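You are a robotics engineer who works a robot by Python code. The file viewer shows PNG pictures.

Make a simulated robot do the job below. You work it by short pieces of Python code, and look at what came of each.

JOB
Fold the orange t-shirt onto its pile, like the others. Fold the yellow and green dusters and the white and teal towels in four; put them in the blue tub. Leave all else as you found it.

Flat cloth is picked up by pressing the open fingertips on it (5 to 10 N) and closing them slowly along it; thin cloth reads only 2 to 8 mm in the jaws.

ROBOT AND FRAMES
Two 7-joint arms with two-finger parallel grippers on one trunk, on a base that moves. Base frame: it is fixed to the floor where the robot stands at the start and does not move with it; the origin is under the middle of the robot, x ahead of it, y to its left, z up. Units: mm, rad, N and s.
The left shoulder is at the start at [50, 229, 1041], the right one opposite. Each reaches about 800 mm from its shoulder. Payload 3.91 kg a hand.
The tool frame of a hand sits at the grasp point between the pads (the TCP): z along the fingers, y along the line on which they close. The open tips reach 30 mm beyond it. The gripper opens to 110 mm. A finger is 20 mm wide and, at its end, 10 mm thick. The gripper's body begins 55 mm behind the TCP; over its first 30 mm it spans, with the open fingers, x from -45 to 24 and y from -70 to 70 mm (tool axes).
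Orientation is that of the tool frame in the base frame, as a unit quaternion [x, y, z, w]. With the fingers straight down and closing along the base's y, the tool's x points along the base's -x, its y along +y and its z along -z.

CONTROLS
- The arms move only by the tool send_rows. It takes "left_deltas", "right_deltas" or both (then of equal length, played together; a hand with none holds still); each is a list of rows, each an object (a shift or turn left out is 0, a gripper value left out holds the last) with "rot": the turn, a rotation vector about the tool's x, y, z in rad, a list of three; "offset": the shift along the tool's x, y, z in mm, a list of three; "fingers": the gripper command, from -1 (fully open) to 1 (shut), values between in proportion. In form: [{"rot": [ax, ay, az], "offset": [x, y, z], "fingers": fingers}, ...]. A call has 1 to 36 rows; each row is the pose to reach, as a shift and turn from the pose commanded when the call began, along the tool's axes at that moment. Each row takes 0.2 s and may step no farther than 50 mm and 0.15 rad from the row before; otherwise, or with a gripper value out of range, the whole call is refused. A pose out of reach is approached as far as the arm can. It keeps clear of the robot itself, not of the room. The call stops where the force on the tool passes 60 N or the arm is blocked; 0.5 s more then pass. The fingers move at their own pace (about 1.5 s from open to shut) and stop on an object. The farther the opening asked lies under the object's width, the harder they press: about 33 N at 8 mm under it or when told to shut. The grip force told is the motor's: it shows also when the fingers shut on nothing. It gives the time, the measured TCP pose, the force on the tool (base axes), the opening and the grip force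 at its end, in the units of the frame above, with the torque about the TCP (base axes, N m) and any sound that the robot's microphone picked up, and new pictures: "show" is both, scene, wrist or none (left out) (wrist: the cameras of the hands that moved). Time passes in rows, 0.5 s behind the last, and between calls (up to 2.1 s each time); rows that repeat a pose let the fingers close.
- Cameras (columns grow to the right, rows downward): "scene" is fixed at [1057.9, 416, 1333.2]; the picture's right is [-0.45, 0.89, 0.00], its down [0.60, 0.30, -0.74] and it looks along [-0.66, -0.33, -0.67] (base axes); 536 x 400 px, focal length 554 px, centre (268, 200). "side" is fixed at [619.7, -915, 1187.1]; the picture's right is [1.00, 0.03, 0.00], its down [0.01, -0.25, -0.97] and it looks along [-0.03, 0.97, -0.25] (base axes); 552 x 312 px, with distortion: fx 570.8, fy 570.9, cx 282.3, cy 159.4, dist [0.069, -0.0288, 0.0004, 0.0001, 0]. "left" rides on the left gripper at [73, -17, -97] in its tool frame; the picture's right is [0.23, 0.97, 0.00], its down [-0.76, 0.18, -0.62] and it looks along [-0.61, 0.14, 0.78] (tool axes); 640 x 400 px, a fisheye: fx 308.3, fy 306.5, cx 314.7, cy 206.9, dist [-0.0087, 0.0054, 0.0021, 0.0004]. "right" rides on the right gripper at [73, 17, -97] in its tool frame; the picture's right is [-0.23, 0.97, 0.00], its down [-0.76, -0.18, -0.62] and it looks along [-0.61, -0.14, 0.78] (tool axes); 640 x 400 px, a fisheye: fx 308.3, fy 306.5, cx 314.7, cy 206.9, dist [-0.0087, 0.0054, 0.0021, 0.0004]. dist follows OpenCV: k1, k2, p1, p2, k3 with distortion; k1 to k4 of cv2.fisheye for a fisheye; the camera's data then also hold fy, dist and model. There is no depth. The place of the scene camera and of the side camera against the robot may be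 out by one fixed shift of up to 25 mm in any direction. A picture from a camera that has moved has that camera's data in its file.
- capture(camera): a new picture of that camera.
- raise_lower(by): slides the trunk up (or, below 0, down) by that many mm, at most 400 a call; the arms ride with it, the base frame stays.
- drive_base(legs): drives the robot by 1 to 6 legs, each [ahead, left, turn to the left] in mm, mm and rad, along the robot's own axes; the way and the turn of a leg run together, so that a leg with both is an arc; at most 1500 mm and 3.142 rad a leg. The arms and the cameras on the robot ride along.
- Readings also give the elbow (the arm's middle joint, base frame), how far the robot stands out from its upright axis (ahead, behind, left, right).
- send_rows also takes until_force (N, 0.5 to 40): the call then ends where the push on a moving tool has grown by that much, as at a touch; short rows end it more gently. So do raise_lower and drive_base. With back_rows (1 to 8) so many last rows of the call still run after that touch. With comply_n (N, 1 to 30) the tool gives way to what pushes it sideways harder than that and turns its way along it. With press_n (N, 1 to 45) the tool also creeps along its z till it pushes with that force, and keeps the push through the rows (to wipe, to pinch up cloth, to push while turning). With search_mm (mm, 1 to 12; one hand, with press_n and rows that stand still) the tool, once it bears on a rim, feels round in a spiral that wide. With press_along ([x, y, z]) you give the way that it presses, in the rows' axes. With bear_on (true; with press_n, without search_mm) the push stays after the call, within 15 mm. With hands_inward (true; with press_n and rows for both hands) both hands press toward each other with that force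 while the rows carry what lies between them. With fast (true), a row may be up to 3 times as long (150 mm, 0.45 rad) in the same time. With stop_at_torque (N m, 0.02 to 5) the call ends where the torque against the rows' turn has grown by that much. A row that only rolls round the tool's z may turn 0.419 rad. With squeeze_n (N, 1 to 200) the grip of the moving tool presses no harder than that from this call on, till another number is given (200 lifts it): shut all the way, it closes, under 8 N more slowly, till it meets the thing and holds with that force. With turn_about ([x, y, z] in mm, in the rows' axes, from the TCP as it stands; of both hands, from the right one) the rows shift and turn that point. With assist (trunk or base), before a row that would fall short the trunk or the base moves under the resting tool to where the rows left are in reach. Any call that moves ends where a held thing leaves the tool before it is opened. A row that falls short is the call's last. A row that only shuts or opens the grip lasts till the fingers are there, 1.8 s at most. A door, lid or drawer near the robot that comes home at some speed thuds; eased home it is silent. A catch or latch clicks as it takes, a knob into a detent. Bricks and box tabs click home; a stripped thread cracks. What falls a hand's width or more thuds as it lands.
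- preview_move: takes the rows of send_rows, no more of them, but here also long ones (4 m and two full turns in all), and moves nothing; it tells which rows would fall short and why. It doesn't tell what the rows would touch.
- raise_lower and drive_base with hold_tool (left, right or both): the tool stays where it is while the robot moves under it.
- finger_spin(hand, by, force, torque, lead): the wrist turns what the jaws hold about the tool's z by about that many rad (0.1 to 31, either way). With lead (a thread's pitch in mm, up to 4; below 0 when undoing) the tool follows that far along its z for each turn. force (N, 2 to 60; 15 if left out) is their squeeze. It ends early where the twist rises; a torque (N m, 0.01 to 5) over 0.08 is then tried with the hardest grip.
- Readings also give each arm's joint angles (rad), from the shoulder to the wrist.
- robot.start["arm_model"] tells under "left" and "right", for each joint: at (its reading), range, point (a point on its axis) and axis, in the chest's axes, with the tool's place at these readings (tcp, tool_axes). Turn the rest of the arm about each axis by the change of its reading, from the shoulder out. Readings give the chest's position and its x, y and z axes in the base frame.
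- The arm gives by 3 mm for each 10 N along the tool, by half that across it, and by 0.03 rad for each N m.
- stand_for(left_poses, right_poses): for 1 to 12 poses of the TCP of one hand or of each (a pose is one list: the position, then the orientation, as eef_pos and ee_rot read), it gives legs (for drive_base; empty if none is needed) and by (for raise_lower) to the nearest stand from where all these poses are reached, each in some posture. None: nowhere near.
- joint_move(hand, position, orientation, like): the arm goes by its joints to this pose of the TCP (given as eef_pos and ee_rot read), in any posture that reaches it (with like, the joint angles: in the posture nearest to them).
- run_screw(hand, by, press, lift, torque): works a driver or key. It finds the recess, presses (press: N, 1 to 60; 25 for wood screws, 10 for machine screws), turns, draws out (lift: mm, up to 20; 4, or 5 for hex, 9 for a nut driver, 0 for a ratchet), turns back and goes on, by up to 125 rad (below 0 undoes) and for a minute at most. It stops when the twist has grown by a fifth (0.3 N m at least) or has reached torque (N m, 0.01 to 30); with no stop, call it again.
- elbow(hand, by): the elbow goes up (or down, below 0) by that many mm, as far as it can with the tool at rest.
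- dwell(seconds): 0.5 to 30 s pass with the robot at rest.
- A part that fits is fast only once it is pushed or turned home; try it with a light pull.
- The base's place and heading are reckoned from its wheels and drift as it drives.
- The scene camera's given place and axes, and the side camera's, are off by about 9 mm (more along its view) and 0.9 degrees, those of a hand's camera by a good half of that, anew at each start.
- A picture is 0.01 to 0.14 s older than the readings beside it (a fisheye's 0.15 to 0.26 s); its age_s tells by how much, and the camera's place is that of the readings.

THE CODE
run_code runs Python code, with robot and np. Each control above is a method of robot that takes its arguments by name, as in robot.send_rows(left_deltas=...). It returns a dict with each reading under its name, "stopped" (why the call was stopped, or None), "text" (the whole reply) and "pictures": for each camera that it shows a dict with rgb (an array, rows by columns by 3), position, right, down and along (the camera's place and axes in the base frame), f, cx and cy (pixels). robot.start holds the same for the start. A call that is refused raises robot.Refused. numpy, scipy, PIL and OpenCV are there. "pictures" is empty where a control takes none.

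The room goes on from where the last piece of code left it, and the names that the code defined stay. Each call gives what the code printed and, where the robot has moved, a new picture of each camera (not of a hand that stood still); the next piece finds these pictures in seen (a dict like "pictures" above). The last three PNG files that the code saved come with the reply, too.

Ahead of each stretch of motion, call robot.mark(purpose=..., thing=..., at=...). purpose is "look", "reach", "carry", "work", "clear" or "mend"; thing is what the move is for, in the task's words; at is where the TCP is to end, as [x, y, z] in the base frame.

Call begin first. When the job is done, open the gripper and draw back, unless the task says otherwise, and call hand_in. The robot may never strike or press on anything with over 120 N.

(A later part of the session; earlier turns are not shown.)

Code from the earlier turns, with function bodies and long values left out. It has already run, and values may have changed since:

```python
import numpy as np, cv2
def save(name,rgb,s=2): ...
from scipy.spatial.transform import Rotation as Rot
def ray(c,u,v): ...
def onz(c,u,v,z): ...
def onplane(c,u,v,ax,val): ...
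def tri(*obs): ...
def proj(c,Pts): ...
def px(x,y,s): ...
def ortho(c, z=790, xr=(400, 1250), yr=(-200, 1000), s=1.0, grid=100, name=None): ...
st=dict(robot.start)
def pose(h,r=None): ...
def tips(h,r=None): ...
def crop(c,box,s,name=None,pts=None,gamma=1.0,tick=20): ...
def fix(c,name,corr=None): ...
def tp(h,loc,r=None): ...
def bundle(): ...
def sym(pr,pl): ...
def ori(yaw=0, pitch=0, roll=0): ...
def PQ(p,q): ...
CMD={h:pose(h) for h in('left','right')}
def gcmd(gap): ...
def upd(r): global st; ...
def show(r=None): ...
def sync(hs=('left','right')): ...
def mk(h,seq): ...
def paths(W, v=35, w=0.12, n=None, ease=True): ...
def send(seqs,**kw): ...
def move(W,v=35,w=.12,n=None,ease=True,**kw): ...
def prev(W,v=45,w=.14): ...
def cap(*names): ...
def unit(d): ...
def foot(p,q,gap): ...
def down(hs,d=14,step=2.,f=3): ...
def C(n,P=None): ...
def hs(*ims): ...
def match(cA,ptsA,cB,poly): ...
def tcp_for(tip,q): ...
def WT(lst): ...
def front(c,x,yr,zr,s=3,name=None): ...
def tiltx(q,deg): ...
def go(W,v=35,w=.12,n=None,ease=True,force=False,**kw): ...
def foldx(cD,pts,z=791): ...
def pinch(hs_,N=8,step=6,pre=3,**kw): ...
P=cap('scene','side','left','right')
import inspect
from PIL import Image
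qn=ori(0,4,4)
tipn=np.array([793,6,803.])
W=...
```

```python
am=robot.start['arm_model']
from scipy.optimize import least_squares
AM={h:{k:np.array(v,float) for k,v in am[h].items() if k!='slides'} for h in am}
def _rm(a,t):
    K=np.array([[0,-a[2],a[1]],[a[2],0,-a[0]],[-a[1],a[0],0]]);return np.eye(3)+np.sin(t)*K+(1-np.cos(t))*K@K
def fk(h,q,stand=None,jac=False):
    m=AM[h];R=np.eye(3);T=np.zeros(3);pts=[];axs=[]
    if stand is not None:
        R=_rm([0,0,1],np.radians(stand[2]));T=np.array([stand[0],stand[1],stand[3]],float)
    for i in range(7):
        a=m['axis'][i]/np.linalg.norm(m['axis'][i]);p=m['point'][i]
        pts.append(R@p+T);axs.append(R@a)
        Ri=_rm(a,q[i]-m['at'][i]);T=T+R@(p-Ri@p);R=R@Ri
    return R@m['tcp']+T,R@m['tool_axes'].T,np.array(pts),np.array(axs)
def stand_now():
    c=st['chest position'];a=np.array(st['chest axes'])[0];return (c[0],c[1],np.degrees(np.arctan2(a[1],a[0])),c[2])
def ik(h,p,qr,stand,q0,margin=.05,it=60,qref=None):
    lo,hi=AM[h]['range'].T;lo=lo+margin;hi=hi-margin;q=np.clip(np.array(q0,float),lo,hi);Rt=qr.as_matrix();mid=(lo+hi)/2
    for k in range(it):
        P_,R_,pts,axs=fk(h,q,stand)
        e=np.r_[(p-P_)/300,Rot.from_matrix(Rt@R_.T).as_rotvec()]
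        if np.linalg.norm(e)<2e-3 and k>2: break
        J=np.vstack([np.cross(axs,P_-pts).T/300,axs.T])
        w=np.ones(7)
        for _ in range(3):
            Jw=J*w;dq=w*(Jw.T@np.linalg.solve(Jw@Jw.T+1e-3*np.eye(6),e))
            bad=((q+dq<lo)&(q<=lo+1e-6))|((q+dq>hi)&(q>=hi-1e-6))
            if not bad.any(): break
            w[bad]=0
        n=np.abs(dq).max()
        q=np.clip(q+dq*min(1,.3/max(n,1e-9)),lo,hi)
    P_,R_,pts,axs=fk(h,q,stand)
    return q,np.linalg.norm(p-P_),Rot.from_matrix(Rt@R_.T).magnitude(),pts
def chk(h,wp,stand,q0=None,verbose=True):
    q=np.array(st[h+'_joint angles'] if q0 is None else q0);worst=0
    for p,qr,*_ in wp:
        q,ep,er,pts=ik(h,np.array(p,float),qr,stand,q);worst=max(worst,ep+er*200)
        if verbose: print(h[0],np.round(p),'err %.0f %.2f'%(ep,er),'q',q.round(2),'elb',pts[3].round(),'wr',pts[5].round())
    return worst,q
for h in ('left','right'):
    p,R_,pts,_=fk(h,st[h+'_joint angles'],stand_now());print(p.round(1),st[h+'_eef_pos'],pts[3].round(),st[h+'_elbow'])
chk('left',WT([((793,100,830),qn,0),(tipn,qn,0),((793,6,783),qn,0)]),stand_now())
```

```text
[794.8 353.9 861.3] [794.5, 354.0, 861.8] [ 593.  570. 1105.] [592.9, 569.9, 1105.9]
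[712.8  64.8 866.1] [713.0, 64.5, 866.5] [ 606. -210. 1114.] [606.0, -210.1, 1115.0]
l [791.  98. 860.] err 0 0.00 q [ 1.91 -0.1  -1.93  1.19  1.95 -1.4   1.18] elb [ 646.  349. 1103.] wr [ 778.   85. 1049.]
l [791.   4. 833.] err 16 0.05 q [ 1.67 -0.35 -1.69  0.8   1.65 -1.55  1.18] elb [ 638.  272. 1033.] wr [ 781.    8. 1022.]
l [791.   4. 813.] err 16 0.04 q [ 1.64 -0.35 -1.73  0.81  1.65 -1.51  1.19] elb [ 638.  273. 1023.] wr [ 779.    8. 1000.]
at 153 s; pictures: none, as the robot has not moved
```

```python
foldR=WT([((793,6,803),ori(0,0,4),0),((793,31,785),ori(0,0,4),0),((793,45,825),ori(0,0,0),0),((792,105,855),ori(0,0,-12),0),((786,190,858),ori(0,0,-25),0),((778,265,832),ori(0,0,-36),0),((772,320,810),ori(0,0,-40),0)])
def pair(c,yaw,z,sep=110,lean=14,rl=0):
    d=np.array([np.cos(np.radians(yaw)),np.sin(np.radians(yaw)),0]);c=np.array([c[0],c[1],z])
    return (c-d*sep/2,ori(yaw,lean,rl),0),(c+d*sep/2,ori(yaw+180,lean,-rl),0)
seq=[pair((780,360),0,830),pair((780,360),0,788),pair((780,330),0,900),pair((760,300),-10,1040),pair((650,430),-55,1060),pair((560,532),-90,1040),pair((640,532),-90,930),pair((705,532),-90,830)]
carL=WT([s[0] for s in seq]);carR=WT([s[1] for s in seq])
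for sd in [(330,220,35,1007),(330,220,35,1100),(320,220,45,1100),(340,240,45,1100),(340,240,30,1100)]:
    print(sd)
    w1,q1=chk('right',foldR,sd,verbose=False)
    q0=q1.copy();q0[6]+=np.pi
    w2,_=chk('right',carR,sd,q0=q0,verbose=False);w3,_=chk('left',carL,sd,verbose=False)
    print(' fold %.0f carryR %.0f carryL %.0f'%(w1,w2,w3))
sd=(340,240,45,1100);w1,q1=chk('right',foldR,sd);q0=q1.copy();q0[6]+=np.pi;chk('right',carR,sd,q0=q0);chk('left',carL,sd)
```

```text
(330, 220, 35, 1007)
 fold 0 carryR 29 carryL 0
(330, 220, 35, 1100)
 fold 0 carryR 40 carryL 0
(320, 220, 45, 1100)
 fold 1 carryR 71 carryL 0
(340, 240, 45, 1100)
 fold 0 carryR 67 carryL 0
(340, 240, 30, 1100)
 fold 0 carryR 29 carryL 0
r [793.   4. 833.] err 0 0.00 q [ 1.99  2.44 -2.    2.27 -1.85  1.62 -2.47] elb [ 547. -181. 1000.] wr [ 793.   -9. 1023.]
r [793.  29. 815.] err 0 0.00 q [ 2.03  2.39 -2.12  2.28 -1.91  1.57 -2.38] elb [ 563. -178.  997.] wr [ 793.   16. 1004.]
r [793.  45. 855.] err 0 0.00 q [ 2.04  2.29 -2.03  2.36 -1.85  1.72 -2.24] elb [ 594. -177. 1007.] wr [ 793.   45. 1045.]
r [792. 111. 884.] err 0 0.00 q [ 2.11  1.85 -2.16  2.4  -1.76  1.84 -1.78] elb [ 713. -139. 1054.] wr [ 792.  151. 1070.]
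r [786. 203. 885.] err 0 0.00 q [ 2.07  1.19 -2.29  2.23 -1.5   1.69 -1.38] elb [ 8.22e+02 -1.00e+00  1.15e+03] wr [ 786.  283. 1057.]
r [778. 283. 856.] err 0 0.00 q [ 1.87  0.73 -2.25  1.93 -1.33  1.65 -1.29] elb [ 841.  141. 1159.] wr [ 778.  394. 1010.]
r [772. 339. 833.] err 0 0.00 q [ 1.75  0.5  -2.22  1.68 -1.26  1.67 -1.31] elb [ 829.  213. 1138.] wr [772. 461. 979.]
r [842. 360. 859.] err 0 0.00 q [ 1.79  0.96 -2.05  1.7  -1.23  1.29  1.41] elb [ 844.   76. 1133.] wr [ 888.  360. 1044.]
r [842. 360. 817.] err 0 0.00 q [ 1.71  0.93 -2.07  1.67 -1.26  1.2   1.39] elb [ 846.   86. 1117.] wr [ 888.  360. 1001.]
r [842. 330. 929.] err 0 0.00 q [ 1.95  1.07 -2.02  1.79 -1.17  1.46  1.42] elb [ 834.   37. 1153.] wr [ 888.  330. 1113.]
r [ 821.  289. 1069.] err 0 0.00 q [ 2.26  1.17 -1.91  1.85 -0.99  1.77  1.67] elb [ 812.   -6. 1182.] wr [ 867.  281. 1253.]
r [ 686.  379. 1089.] err 0 0.00 q [ 2.4   0.89 -1.9   2.11 -0.91  1.37  2.89] elb [ 802.   55. 1251.] wr [ 712.  341. 1273.]
r [ 560.  470. 1069.] err 29 0.10 q [ 2.92 -0.04 -2.47  1.99  0.01  0.74  2.95] elb [ 579.  191. 1398.] wr [ 593.  446. 1239.]
r [640. 470. 959.] err 58 0.04 q [ 2.87 -0.19 -2.52  2.19  0.02  0.36  2.95] elb [ 557.  232. 1386.] wr [ 580.  420. 1153.]
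r [705. 470. 859.] err 0 0.00 q [ 2.17  0.35 -2.49  2.03  1.72 -0.56  0.62] elb [ 783.  224. 1254.] wr [ 705.  424. 1043.]
l [718. 360. 859.] err 0 0.00 q [ 1.79 -0.27 -1.93  1.53  1.59 -1.03  1.03] elb [ 489.  570. 1156.] wr [ 672.  360. 1043.]
l [718. 360. 817.] err 0 0.00 q [ 1.71 -0.3  -2.01  1.49  1.53 -0.97  1.05] elb [ 495.  565. 1133.] wr [ 672.  360. 1001.]
l [718. 330. 929.] err 0 0.00 q [ 1.91 -0.3  -1.79  1.51  1.71 -1.15  1.02] elb [ 487.  554. 1191.] wr [ 672.  330. 1113.]
l [ 699.  311. 1069.] err 0 0.00 q [ 2.1  -0.25 -1.51  1.46  1.91 -1.38  0.78] elb [ 461.  550. 1250.] wr [ 653.  319. 1253.]
l [ 614.  481. 1089.] err 0 0.00 q [ 1.9   0.33 -1.38  1.76  2.   -1.55 -0.24] elb [ 355.  695. 1201.] wr [ 588.  519. 1273.]
l [ 560.  594. 1069.] err 0 0.00 q [ 1.76  0.58 -1.32  1.71  2.02 -1.79 -1.11] elb [ 291.  733. 1155.] wr [ 560.  640. 1254.]
l [640. 594. 959.] err 0 0.00 q [ 1.58  0.39 -1.45  1.5   1.8  -1.62 -1.23] elb [ 351.  716. 1106.] wr [ 640.  640. 1144.]
l [705. 594. 859.] err 0 0.00 q [ 1.44  0.17 -1.54  1.14  1.69 -1.48 -1.4 ] elb [ 407.  677. 1059.] wr [ 705.  640. 1044.]
at 153 s; pictures: none, as the robot has not moved
```

```python
for sd in [(325,215,15,1007),(330,225,22,1007),(335,245,20,1007),(335,260,20,1060),(335,270,15,1060),(330,225,22,1100)]:
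    print(sd)
    w1,q1=chk('right',foldR,sd,verbose=False)
    q0=q1.copy();q0[6]+=np.pi
    w2,_=chk('right',carR,sd,q0=q0,verbose=False);w3,_=chk('left',carL,sd,verbose=False)
    print(' fold %.0f carryR %.0f carryL %.0f'%(w1,w2,w3))
sd=(335,255,20,1007);w1,q1=chk('right',foldR,sd);q0=q1.copy();q0[6]+=np.pi;chk('right',carR,sd,q0=q0);chk('left',carL,sd)
```

```text
(325, 215, 15, 1007)
 fold 0 carryR 0 carryL 0
(330, 225, 22, 1007)
 fold 0 carryR 0 carryL 1
(335, 245, 20, 1007)
 fold 0 carryR 4 carryL 0
(335, 260, 20, 1060)
 fold 0 carryR 1 carryL 0
(335, 270, 15, 1060)
 fold 0 carryR 0 carryL 1
(330, 225, 22, 1100)
 fold 0 carryR 0 carryL 0
r [793.   4. 833.] err 0 0.00 q [ 2.16  1.57 -2.11  2.1  -1.5   1.56 -2.26] elb [ 586. -227. 1009.] wr [ 793.   -9. 1023.]
r [793.  29. 815.] err 0 0.00 q [ 2.12  1.49 -2.15  2.11 -1.51  1.46 -2.19] elb [ 604. -218. 1019.] wr [ 793.   16. 1004.]
r [793.  45. 855.] err 0 0.00 q [ 2.17  1.39 -2.09  2.11 -1.45  1.58 -2.1 ] elb [ 625. -204. 1040.] wr [ 793.   45. 1045.]
r [792. 111. 884.] err 0 0.00 q [ 2.17  1.02 -2.07  2.05 -1.35  1.66 -1.85] elb [ 690. -131. 1099.] wr [ 792.  151. 1070.]
r [786. 203. 885.] err 0 0.00 q [ 2.08  0.57 -2.05  1.85 -1.24  1.73 -1.67] elb [ 738.   -4. 1132.] wr [ 786.  283. 1057.]
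r [778. 283. 856.] err 0 0.00 q [ 1.96  0.2  -2.07  1.55 -1.18  1.82 -1.62] elb [ 747.  114. 1113.] wr [ 778.  394. 1010.]
r [772. 339. 833.] err 0 0.00 q [ 1.85 -0.02 -2.08  1.29 -1.17  1.88 -1.64] elb [ 734.  183. 1084.] wr [772. 461. 979.]
r [842. 360. 859.] err 0 0.00 q [ 1.79  0.3  -1.84  1.2  -1.07  1.56  1.19] elb [ 763.   88. 1069.] wr [ 888.  360. 1043.]
r [842. 360. 817.] err 0 0.00 q [ 1.73  0.3  -1.86  1.21 -1.11  1.49  1.18] elb [ 766.   89. 1049.] wr [ 888.  360. 1001.]
r [842. 330. 929.] err 0 0.00 q [ 1.91  0.38 -1.8   1.25 -1.01  1.68  1.19] elb [ 756.   60. 1102.] wr [ 888.  330. 1113.]
r [ 821.  289. 1069.] err 0 0.00 q [ 2.15  0.45 -1.72  1.2  -0.87  1.91  1.38] elb [ 728.   31. 1162.] wr [ 867.  281. 1253.]
r [ 686.  379. 1089.] err 0 0.00 q [ 2.38  0.35 -1.76  1.55 -0.67  1.51  2.49] elb [ 685.   47. 1221.] wr [ 712.  341. 1273.]
r [ 560.  470. 1069.] err 4 0.02 q [ 2.92 -0.11 -2.11  1.59 -0.08  1.1   2.95] elb [ 516.  133. 1303.] wr [ 566.  425. 1253.]
r [640. 470. 959.] err 0 0.00 q [ 2.71 -0.16 -2.29  1.71 -0.18  0.81  2.85] elb [ 570.  164. 1277.] wr [ 640.  424. 1143.]
r [705. 470. 859.] err 0 0.00 q [ 2.44 -0.21 -2.46  1.65 -0.26  0.62  2.75] elb [ 627.  199. 1227.] wr [ 705.  424. 1043.]
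l [718. 360. 859.] err 0 0.00 q [ 2.04  0.18 -1.91  1.88  1.71 -1.14  1.3 ] elb [ 552.  618. 1140.] wr [ 672.  360. 1043.]
l [718. 360. 817.] err 0 0.00 q [ 1.98  0.15 -1.98  1.89  1.61 -1.07  1.35] elb [ 563.  613. 1122.] wr [ 672.  360. 1001.]
l [718. 330. 929.] err 0 0.00 q [ 2.14  0.13 -1.79  1.78  1.87 -1.26  1.24] elb [ 544.  596. 1171.] wr [ 672.  330. 1113.]
l [ 699.  311. 1069.] err 0 0.00 q [ 2.31  0.12 -1.57  1.57  2.11 -1.51  0.95] elb [ 513.  582. 1216.] wr [ 653.  319. 1253.]
l [ 614.  481. 1089.] err 0 0.00 q [ 2.16  0.73 -1.36  1.89  2.22 -1.72  0.03] elb [ 425.  737. 1146.] wr [ 588.  519. 1273.]
l [ 560.  594. 1069.] err 0 0.00 q [ 2.04  1.06 -1.29  1.9   2.28 -1.96 -0.8 ] elb [ 353.  783. 1089.] wr [ 560.  640. 1253.]
l [640. 594. 959.] err 0 0.00 q [ 1.8   0.98 -1.42  1.87  2.01 -1.72 -0.94] elb [ 391.  782. 1054.] wr [ 640.  640. 1144.]
l [705. 594. 859.] err 0 0.00 q [ 1.62  0.85 -1.52  1.71  1.83 -1.53 -1.06] elb [ 434.  769. 1019.] wr [ 705.  640. 1044.]
at 153 s; pictures: none, as the robot has not moved
```

```python
def leg_to(x,y,hd):
    s=stand_now();th=np.radians(hd-s[2]);a=np.radians(s[2])+th/2
    d=np.array([x-s[0],y-s[1]]);k=1 if abs(th)<1e-6 else (th/2)/np.sin(th/2)
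    return [float(k*(np.cos(a)*d[0]+np.sin(a)*d[1])),float(k*(-np.sin(a)*d[0]+np.cos(a)*d[1])),float(th)]
lg=leg_to(328,222,17);print(lg)
robot.mark(purpose='reach',thing='orange t-shirt',at=[793,6,815])
r=robot.drive_base(legs=[lg],hold_tool='both');upd(r);sync();show();print(stand_now(),r['stopped'])
```

```text
[31.14348464658586, 50.30962351135091, 0.29370598183898744]
t 156.4 stopped: None
left [794.5 353.9 862.4] F [-0.3, 0.3, 0.2] gap 0.0 gf 25.8 elb [ 584.  563. 1101.] q [ 1.9   0.13 -1.89  1.36  1.95 -1.38  0.84]
right [714.   64.6 866.4] F [0.1, -0.4, 0.1] gap 0.0 gf 24.6 elb [ 628. -224. 1067.] q [ 2.15  1.22 -2.02  2.32 -1.36  1.52 -1.8 ]
(327.4, 222.0, np.float64(17.043334172684855), 1007.5) None
at 156 s; pictures: scene, side
```

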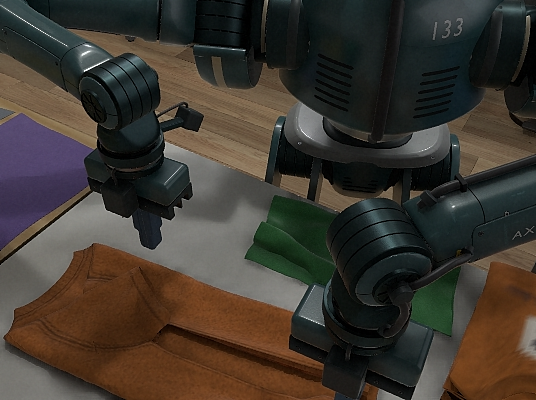

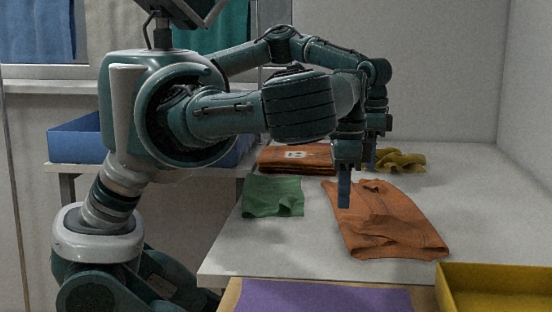

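```python
qn=ori(0,0,4)
W={'right':WT([((775,18,832),ori(0,0,3),gcmd(42)),((793,6,815),qn,gcmd(50)),((793,6,803),qn,gcmd(50))]),
   'left':WT([((700,400,900),ori(0,5,0),gcmd(25)),((640,435,950),ori(0,10,0),gcmd(40)),((632,440,958),ori(0,10,0),gcmd(40))])}
r=go(W,v=40);show()
print(st['right_wrist_torque'],st['right_contact_force'])
P=cap('scene','side','left','right')
crop(C('side'),(310,160,470,275),7,'a.png',pts=tips('right'))
crop(C('scene'),(0,220,200,390),5,'b.png',pts=tips('right'))
im=ortho(C('left'),z=792,xr=(480,920),yr=(100,700),s=2,grid=50,name='c.png')
```

```text
t 158.1 stopped: None
left [626.1 440.4 987.1] F [-0.3, 0.1, -0.6] gap 38.7 gf 0.2 elb [ 431.  694. 1165.] q [ 2.28  0.73 -1.75  2.13  2.03 -1.48  1.06]
right [792.5   4.  832.2] F [-0.1, -0.6, 0.0] gap 49.3 gf 0.1 elb [ 607. -244. 1038.] q [ 2.03  1.35 -2.04  2.04 -1.45  1.46 -2.18]
[0.09, -0.01, 0.01] [-0.1, -0.6, 0.0]
at 158 s; pictures: scene, right, left, side, a.png, b.png, c.png
```

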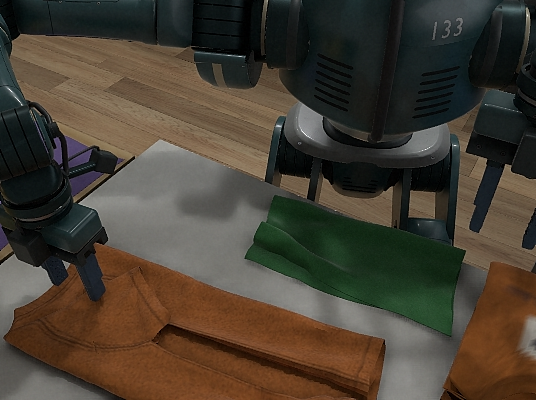

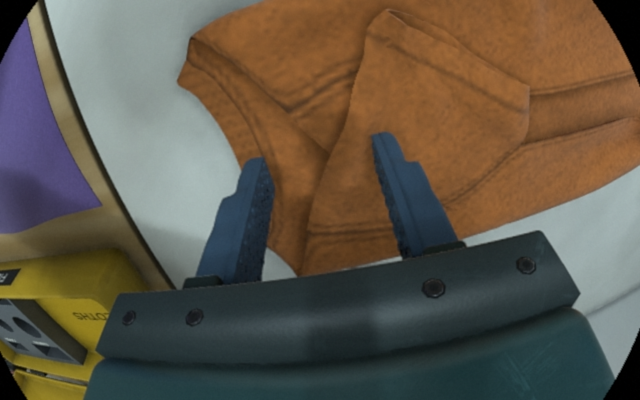

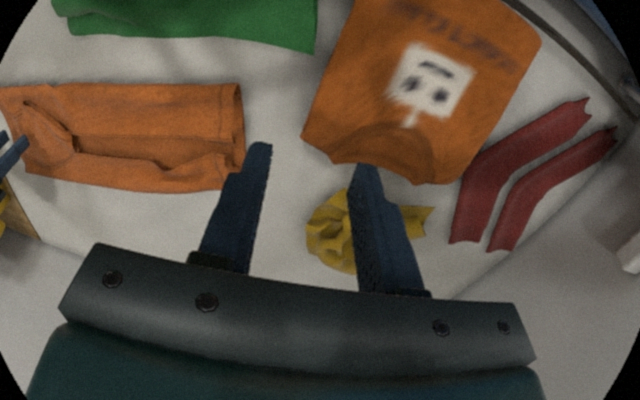

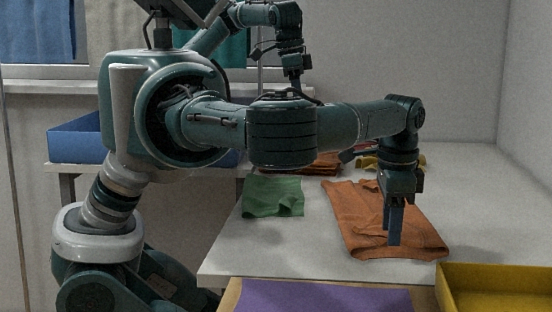

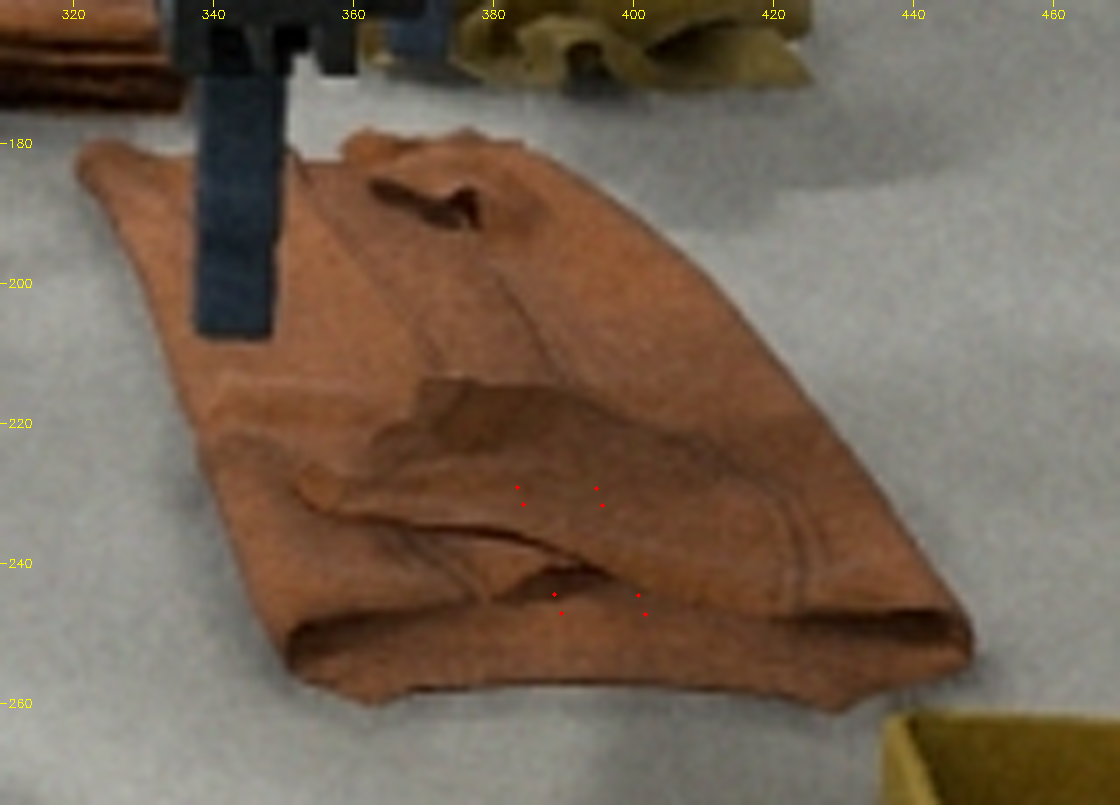

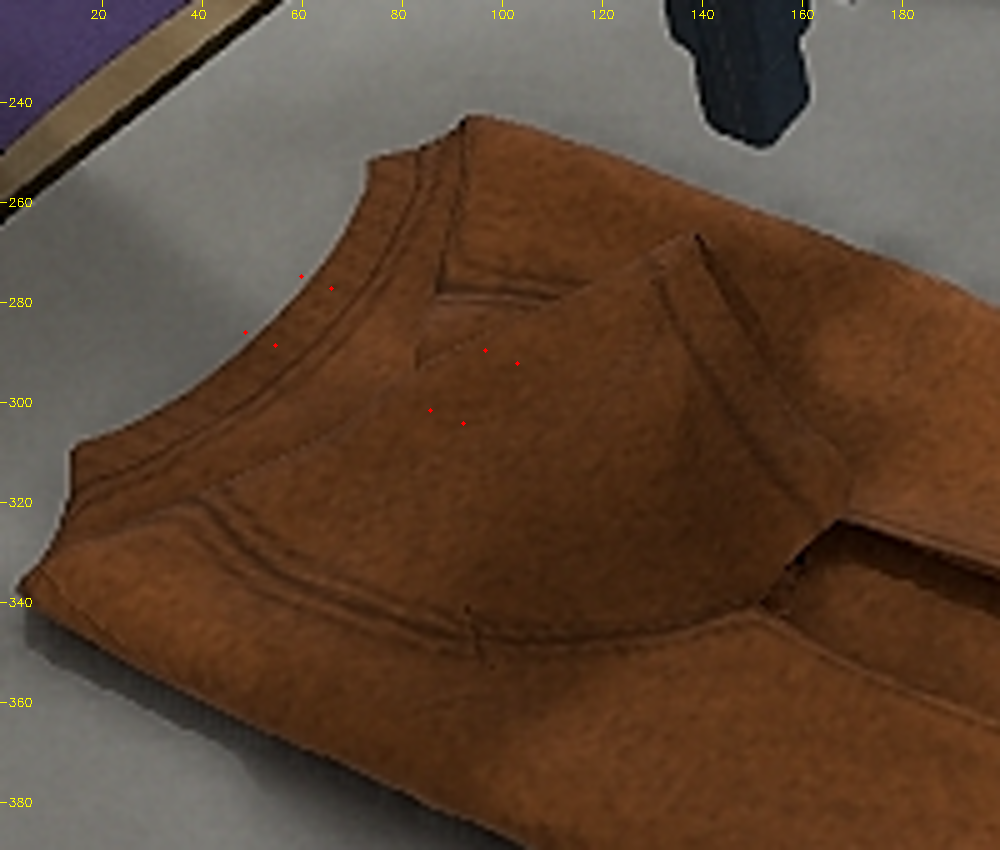

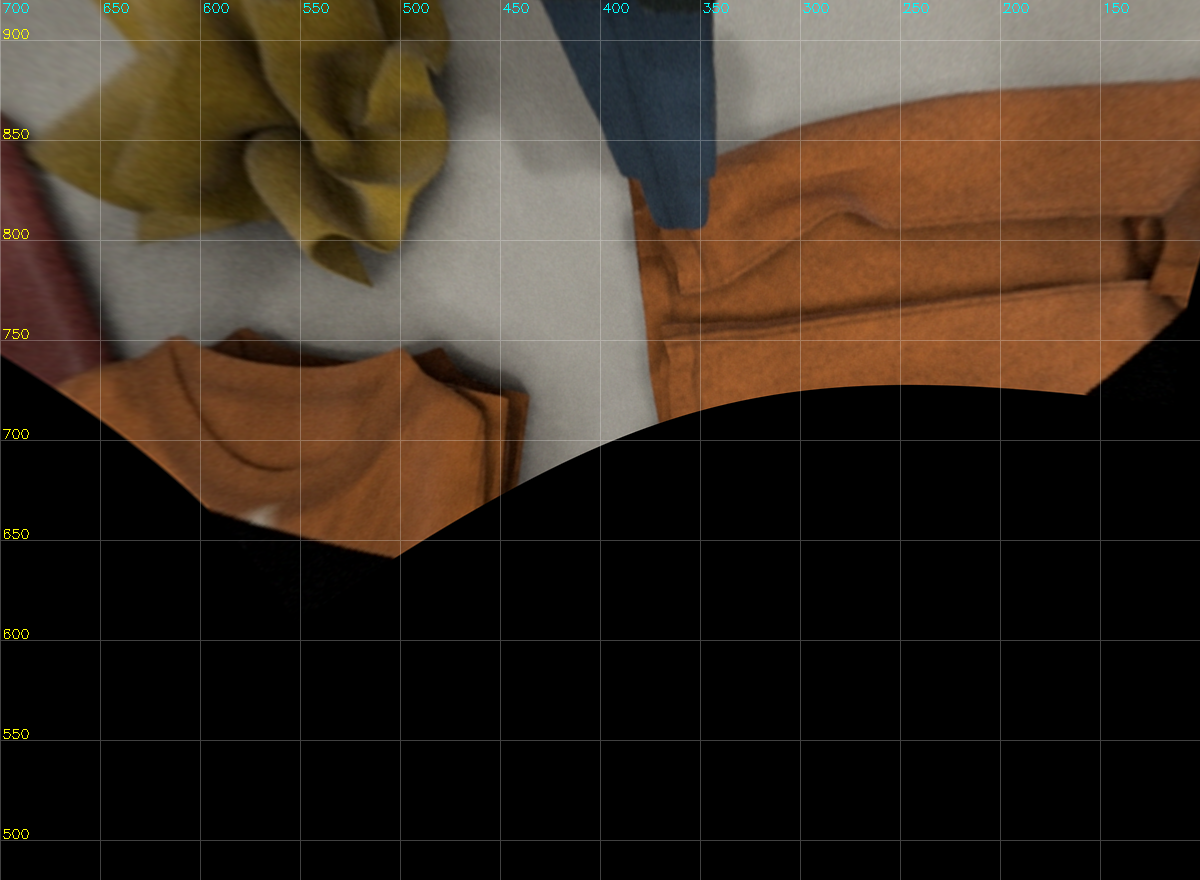

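```python
p,q=pose('right')
ft=np.array(foot(p-[0,0,17],q,49.3))
crop(C('right'),(180,40,500,280),3.5,'a.png',pts=ft)
crop(C('scene'),(0,220,200,390),5,'b.png',pts=tips('right'))
im=ortho(C('left'),z=792,xr=(480,920),yr=(100,700),s=2,grid=50,name='c.png')
```

```text
at 158 s; pictures: a.png, b.png, c.png
```

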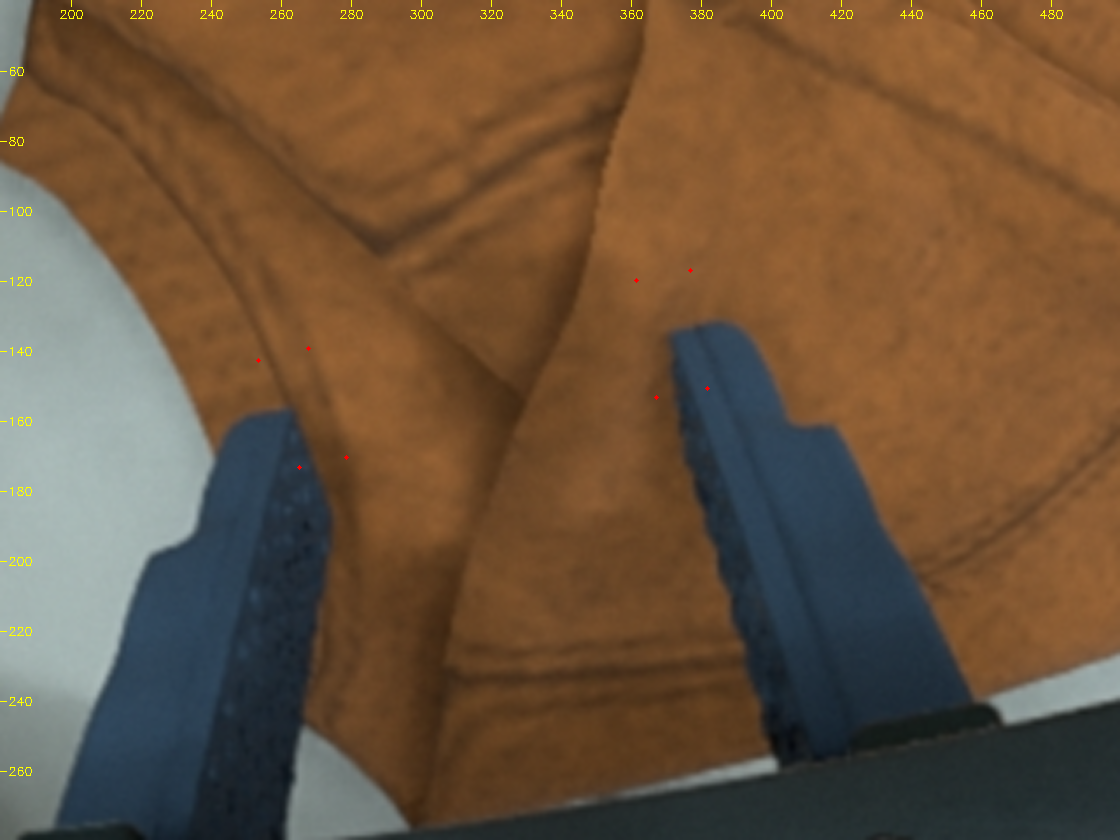

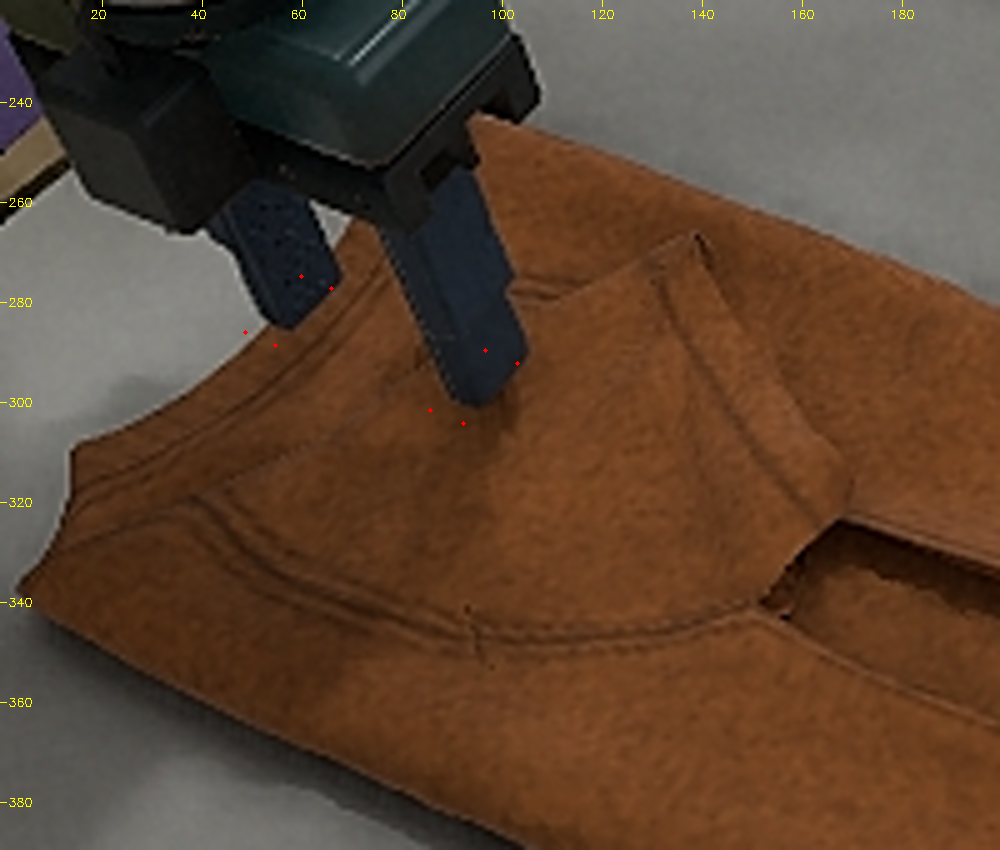

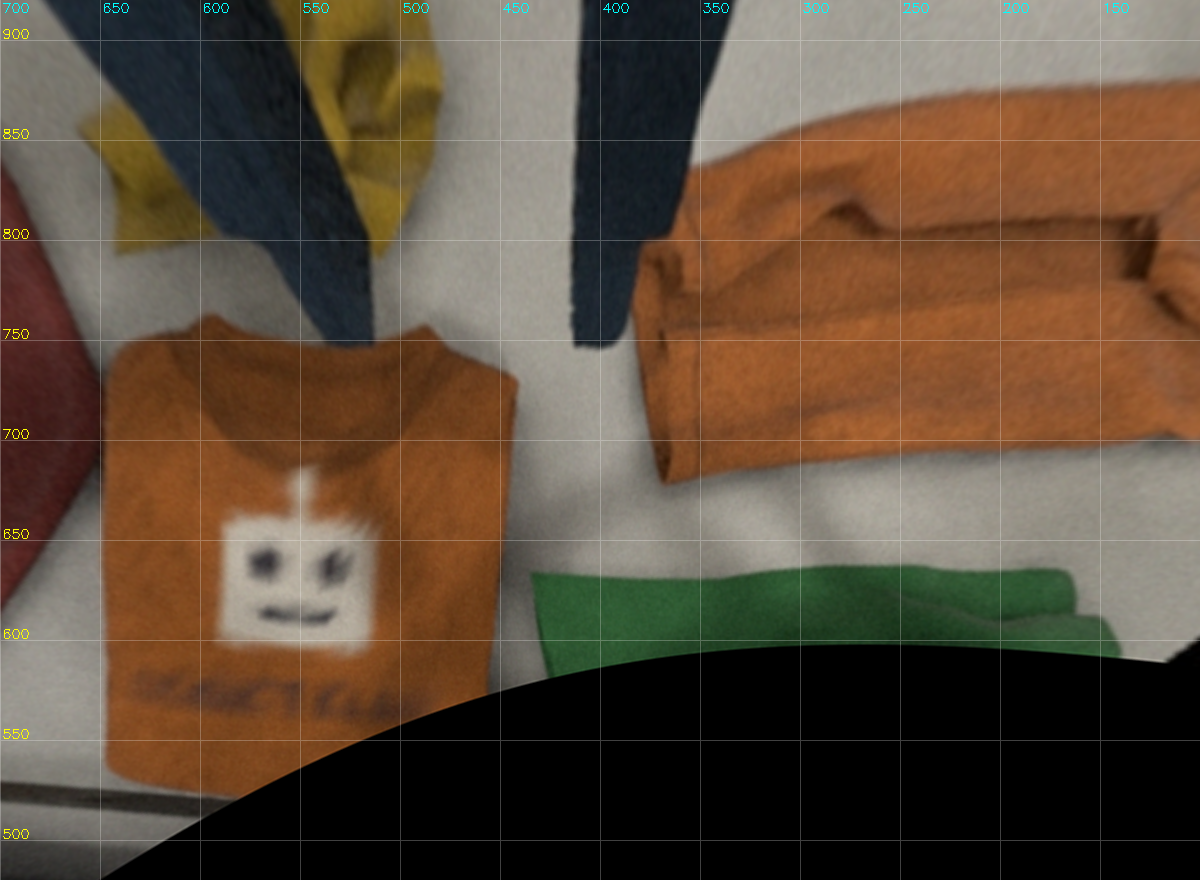

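```python
robot.mark(purpose='reach',thing='orange t-shirt',at=[793,4,815])
T0=np.array(st['right_wrist_torque']);F0=np.array(st['right_contact_force'])
p=CMD['right'][0]
seq=[(p+[0,0,-d],CMD['right'][1],None) for d in (5,9,12,14,16,18,20,22,24)]
r=send({'right':seq},until_force=5);show()
print(np.array(st['right_wrist_torque'])-T0,np.array(st['right_contact_force'])-F0)
```

```text
t 160.2 stopped: stopped in row 8 (right hand): the force on the tool changed by as much as was asked; the commanded pose now lies on the row's line, as far along as the tool got
left [626.6 440.2 986.9] F [-0.4, 0.2, 0.0] gap 38.7 gf 0.1 elb [ 431.  693. 1165.] q [ 2.28  0.73 -1.75  2.13  2.03 -1.48  1.06]
right [792.7   4.1 817.7] F [-0.2, -1.1, 2.2] gap 49.3 gf 0.0 elb [ 608. -244. 1034.] q [ 2.    1.35 -2.05  2.04 -1.47  1.42 -2.18]
[0.03 0.01 0.  ] [-0.1 -0.5  2.2]
at 160 s; pictures: scene, right, side
```

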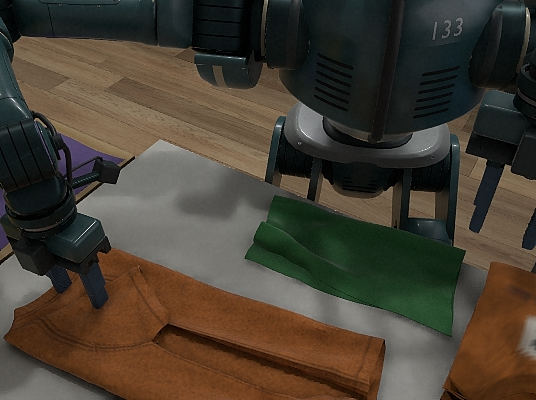

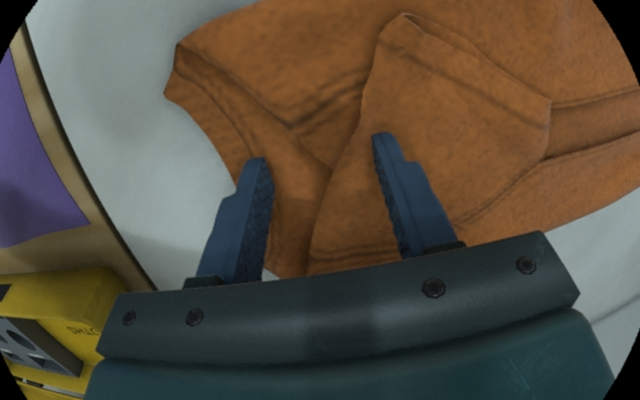

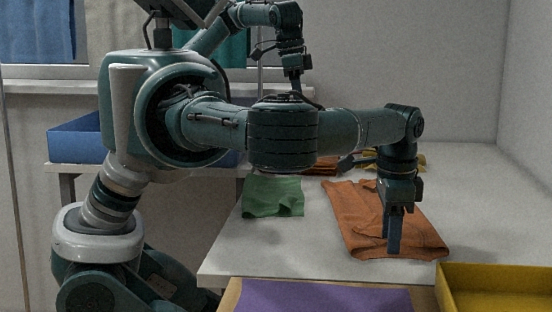

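```python
robot.mark(purpose='work',thing='orange t-shirt',at=[793,28,815])
p=CMD['right'][0];qn=ori(0,0,5.5)
seq=[(p+[0,-.8,0],qn,None)]*4
r=send({'right':seq},press_n=10,bear_on=True);show()
print(np.array(st['right_wrist_torque'])-T0,np.array(st['right_contact_force'])-F0,CMD['right'][0])
```

```text
t 161.1 stopped: None
left [626.2 440.3 986.9] F [-0.6, 0.3, -0.3] gap 38.7 gf 0.0 elb [ 431.  693. 1165.] q [ 2.28  0.73 -1.75  2.13  2.03 -1.48  1.06]
right [792.8   3.6 817.4] F [-1.1, -1.5, 9.5] gap 49.3 gf 0.0 elb [ 604. -246. 1032.] q [ 1.99  1.37 -2.04  2.05 -1.47  1.4  -2.19]
[-0.28  0.03 -0.01] [-1.  -0.9  9.5] [792.8117683    3.85894282 814.53144781]
at 161 s; pictures: scene, side
```

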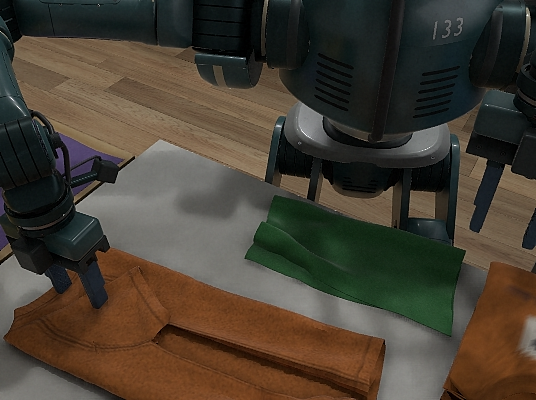

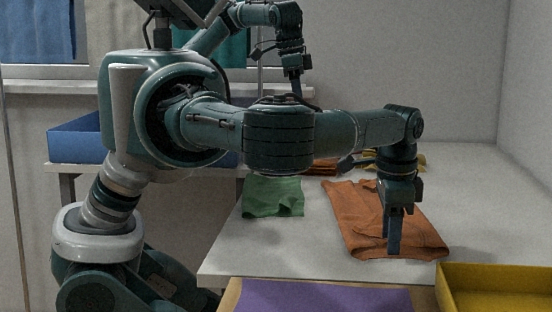

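```python
p,q=CMD['right'];tip0=p+30*q.apply([0,0,1]);print(tip0,(ori(0,0,0).inv()*pose('right')[1]).as_rotvec(degrees=True))
seq=[]
for g in [49.3,49.3,44,38,32,26,20,14,8,2,0]:
    th=min(8.5,np.degrees(np.arcsin(4.6/(g+10))));qq=ori(0,0,th)
    seq.append((tcp_for(tip0+[0,(49.3-g)/2*.9,0],qq),qq,None if g>49 else (gcmd(g) if g>0 else 1.)))
seq.append(seq[-1])
r=send({'right':seq},press_n=10);show()
print(np.array(st['right_wrist_torque'])-T0)
P=cap('scene','side','right')
crop(C('right',P),(140,0,560,280),2.5,'a.png')
crop(C('scene',P),(0,220,200,390),5,'b.png')
crop(C('side',P),(310,160,470,275),7,'c.png')
```

```text
[792.8117683    6.73431539 784.66956186] [-5.1582864  -0.22925717  0.11462859]
t 168.7 stopped: None
left [626.2 440.2 987.2] F [-0.3, 0.0, -0.2] gap 38.7 gf 0.1 elb [ 431.  693. 1165.] q [ 2.28  0.73 -1.75  2.13  2.03 -1.48  1.06]
right [793.5  23.5 817.3] F [-1.1, -2.7, 9.7] gap 8.3 gf 3.3 elb [ 610. -242. 1033.] q [ 1.96  1.34 -2.02  2.04 -1.44  1.34 -2.18]
[ 0.02  0.   -0.01]
at 169 s; pictures: scene, right, side, a.png, b.png, c.png
```

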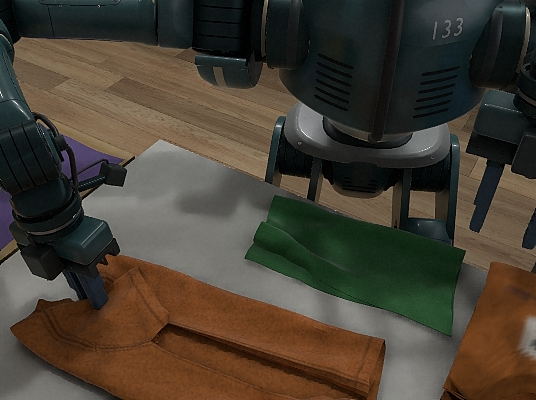

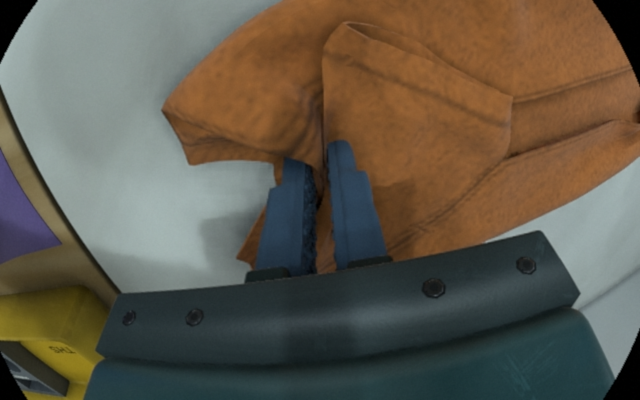

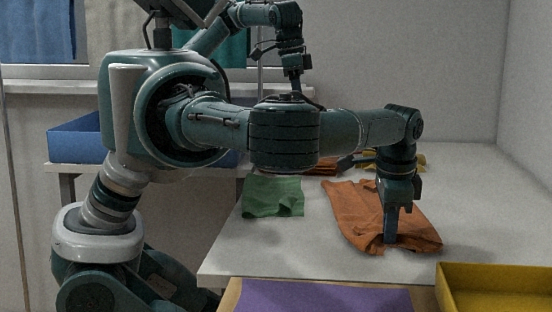

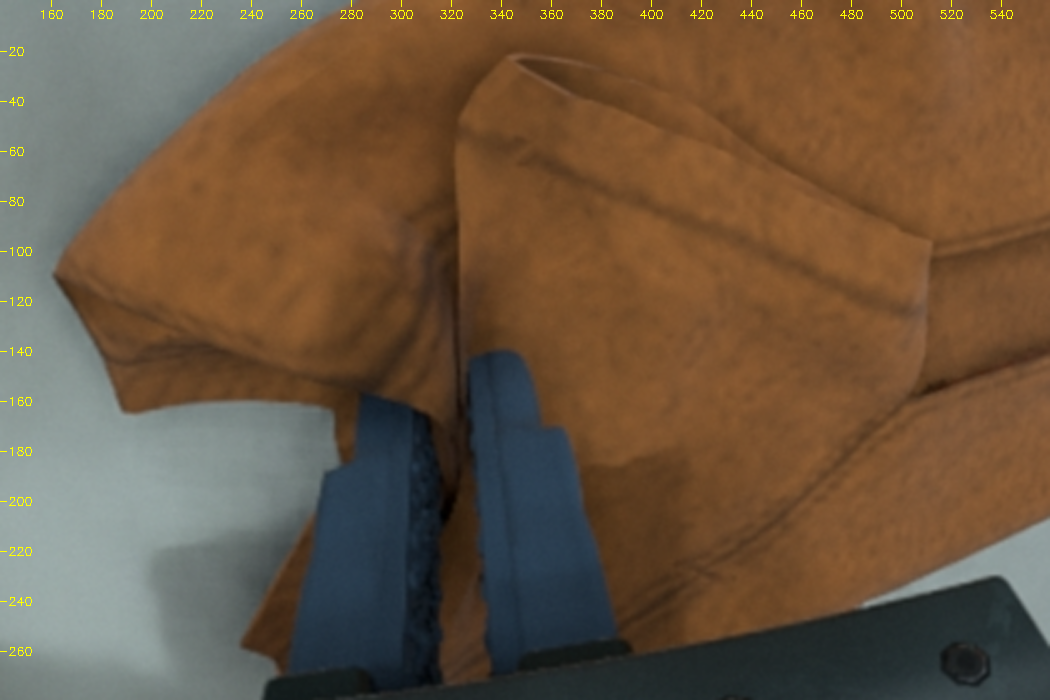

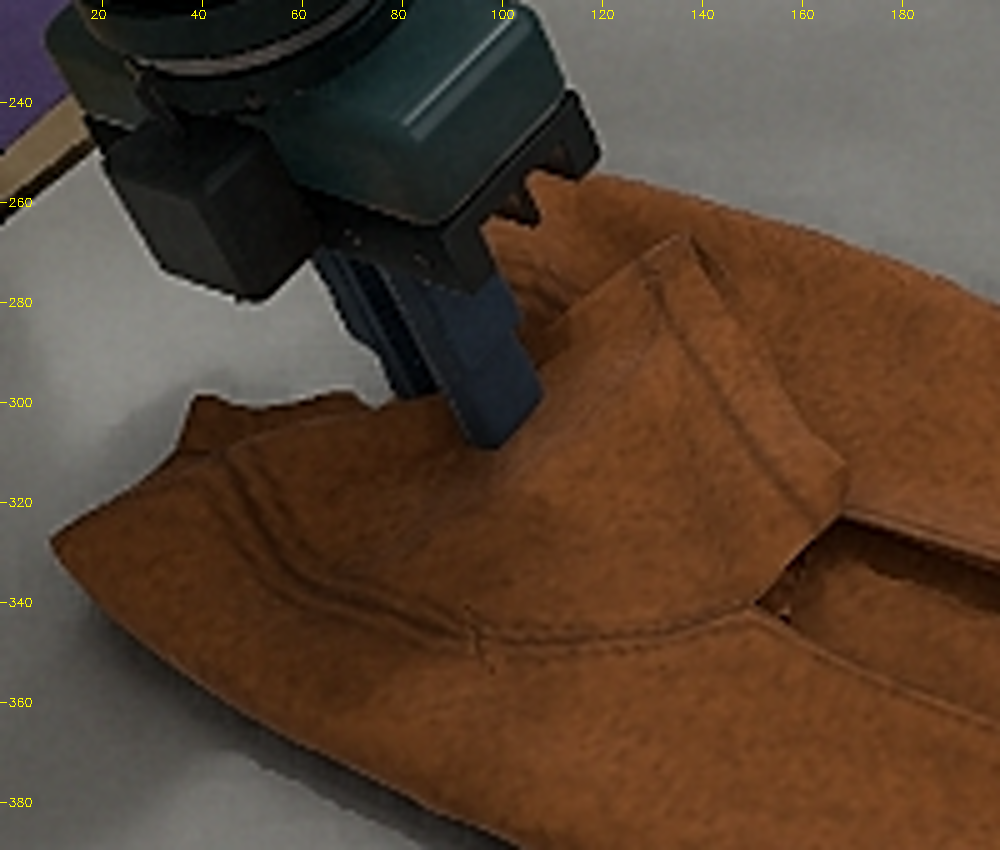

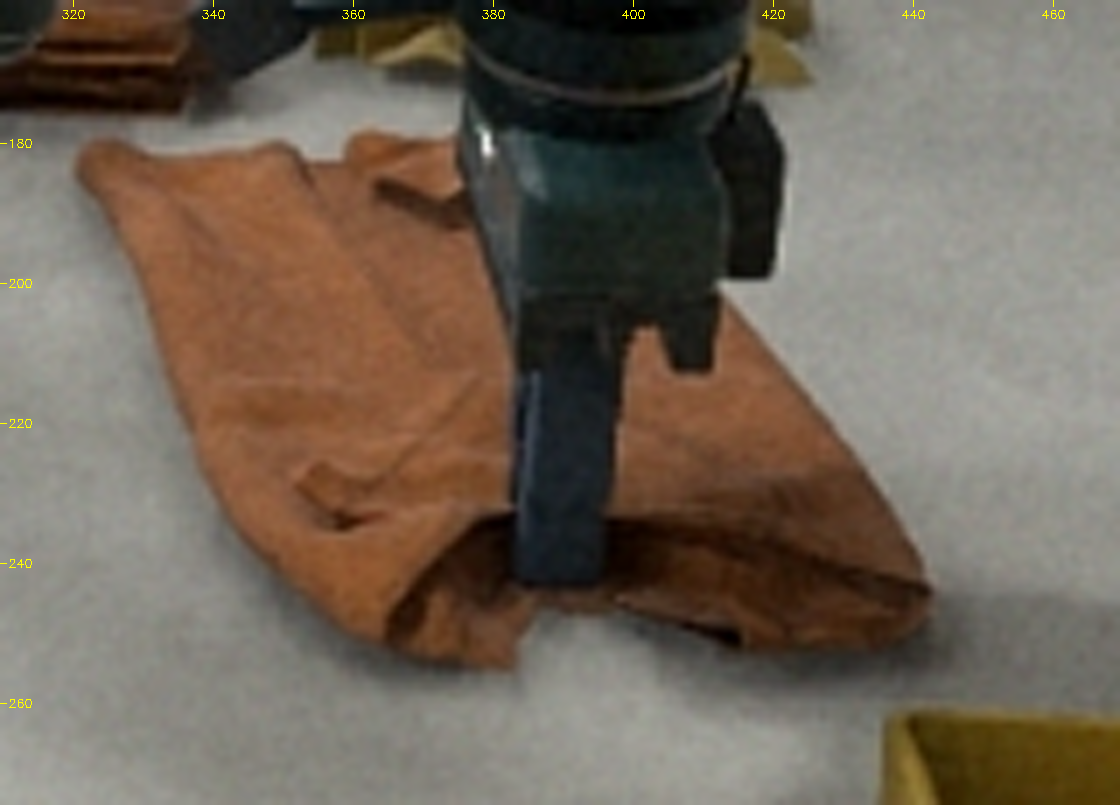

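```python
robot.mark(purpose='work',thing='orange t-shirt',at=[779,270,860])
W={'right':WT([((793,32,805),ori(0,0,6),1),((793,50,832),ori(0,0,0),1),((792,108,857),ori(0,0,-13),1),((786,185,860),ori(0,0,-26),1),((780,250,840),ori(0,0,-35),1)])}
r=go(W,v=22,w=.09);show()
P=cap('scene','side','right','left')
ortho(C('left',P),z=792,xr=(620,920),yr=(50,500),s=2.5,grid=50,name='a.png')
crop(C('scene',P),(100,220,420,400),3.5,'b.png')
crop(C('side',P),(310,140,470,275),7,'c.png')
```

```text
t 172.1 stopped: None
left [626.7 440.1 986.9] F [0.0, 0.0, -0.5] gap 38.7 gf 0.0 elb [ 432.  693. 1166.] q [ 2.28  0.73 -1.75  2.13  2.03 -1.48  1.06]
right [779.  267.3 863. ] F [0.1, -0.2, -0.6] gap 5.1 gf 30.3 elb [ 724.   95. 1113.] q [ 1.94  0.09 -2.05  1.41 -1.18  1.82 -1.7 ]
at 172 s; pictures: scene, right, side, a.png, b.png, c.png
```

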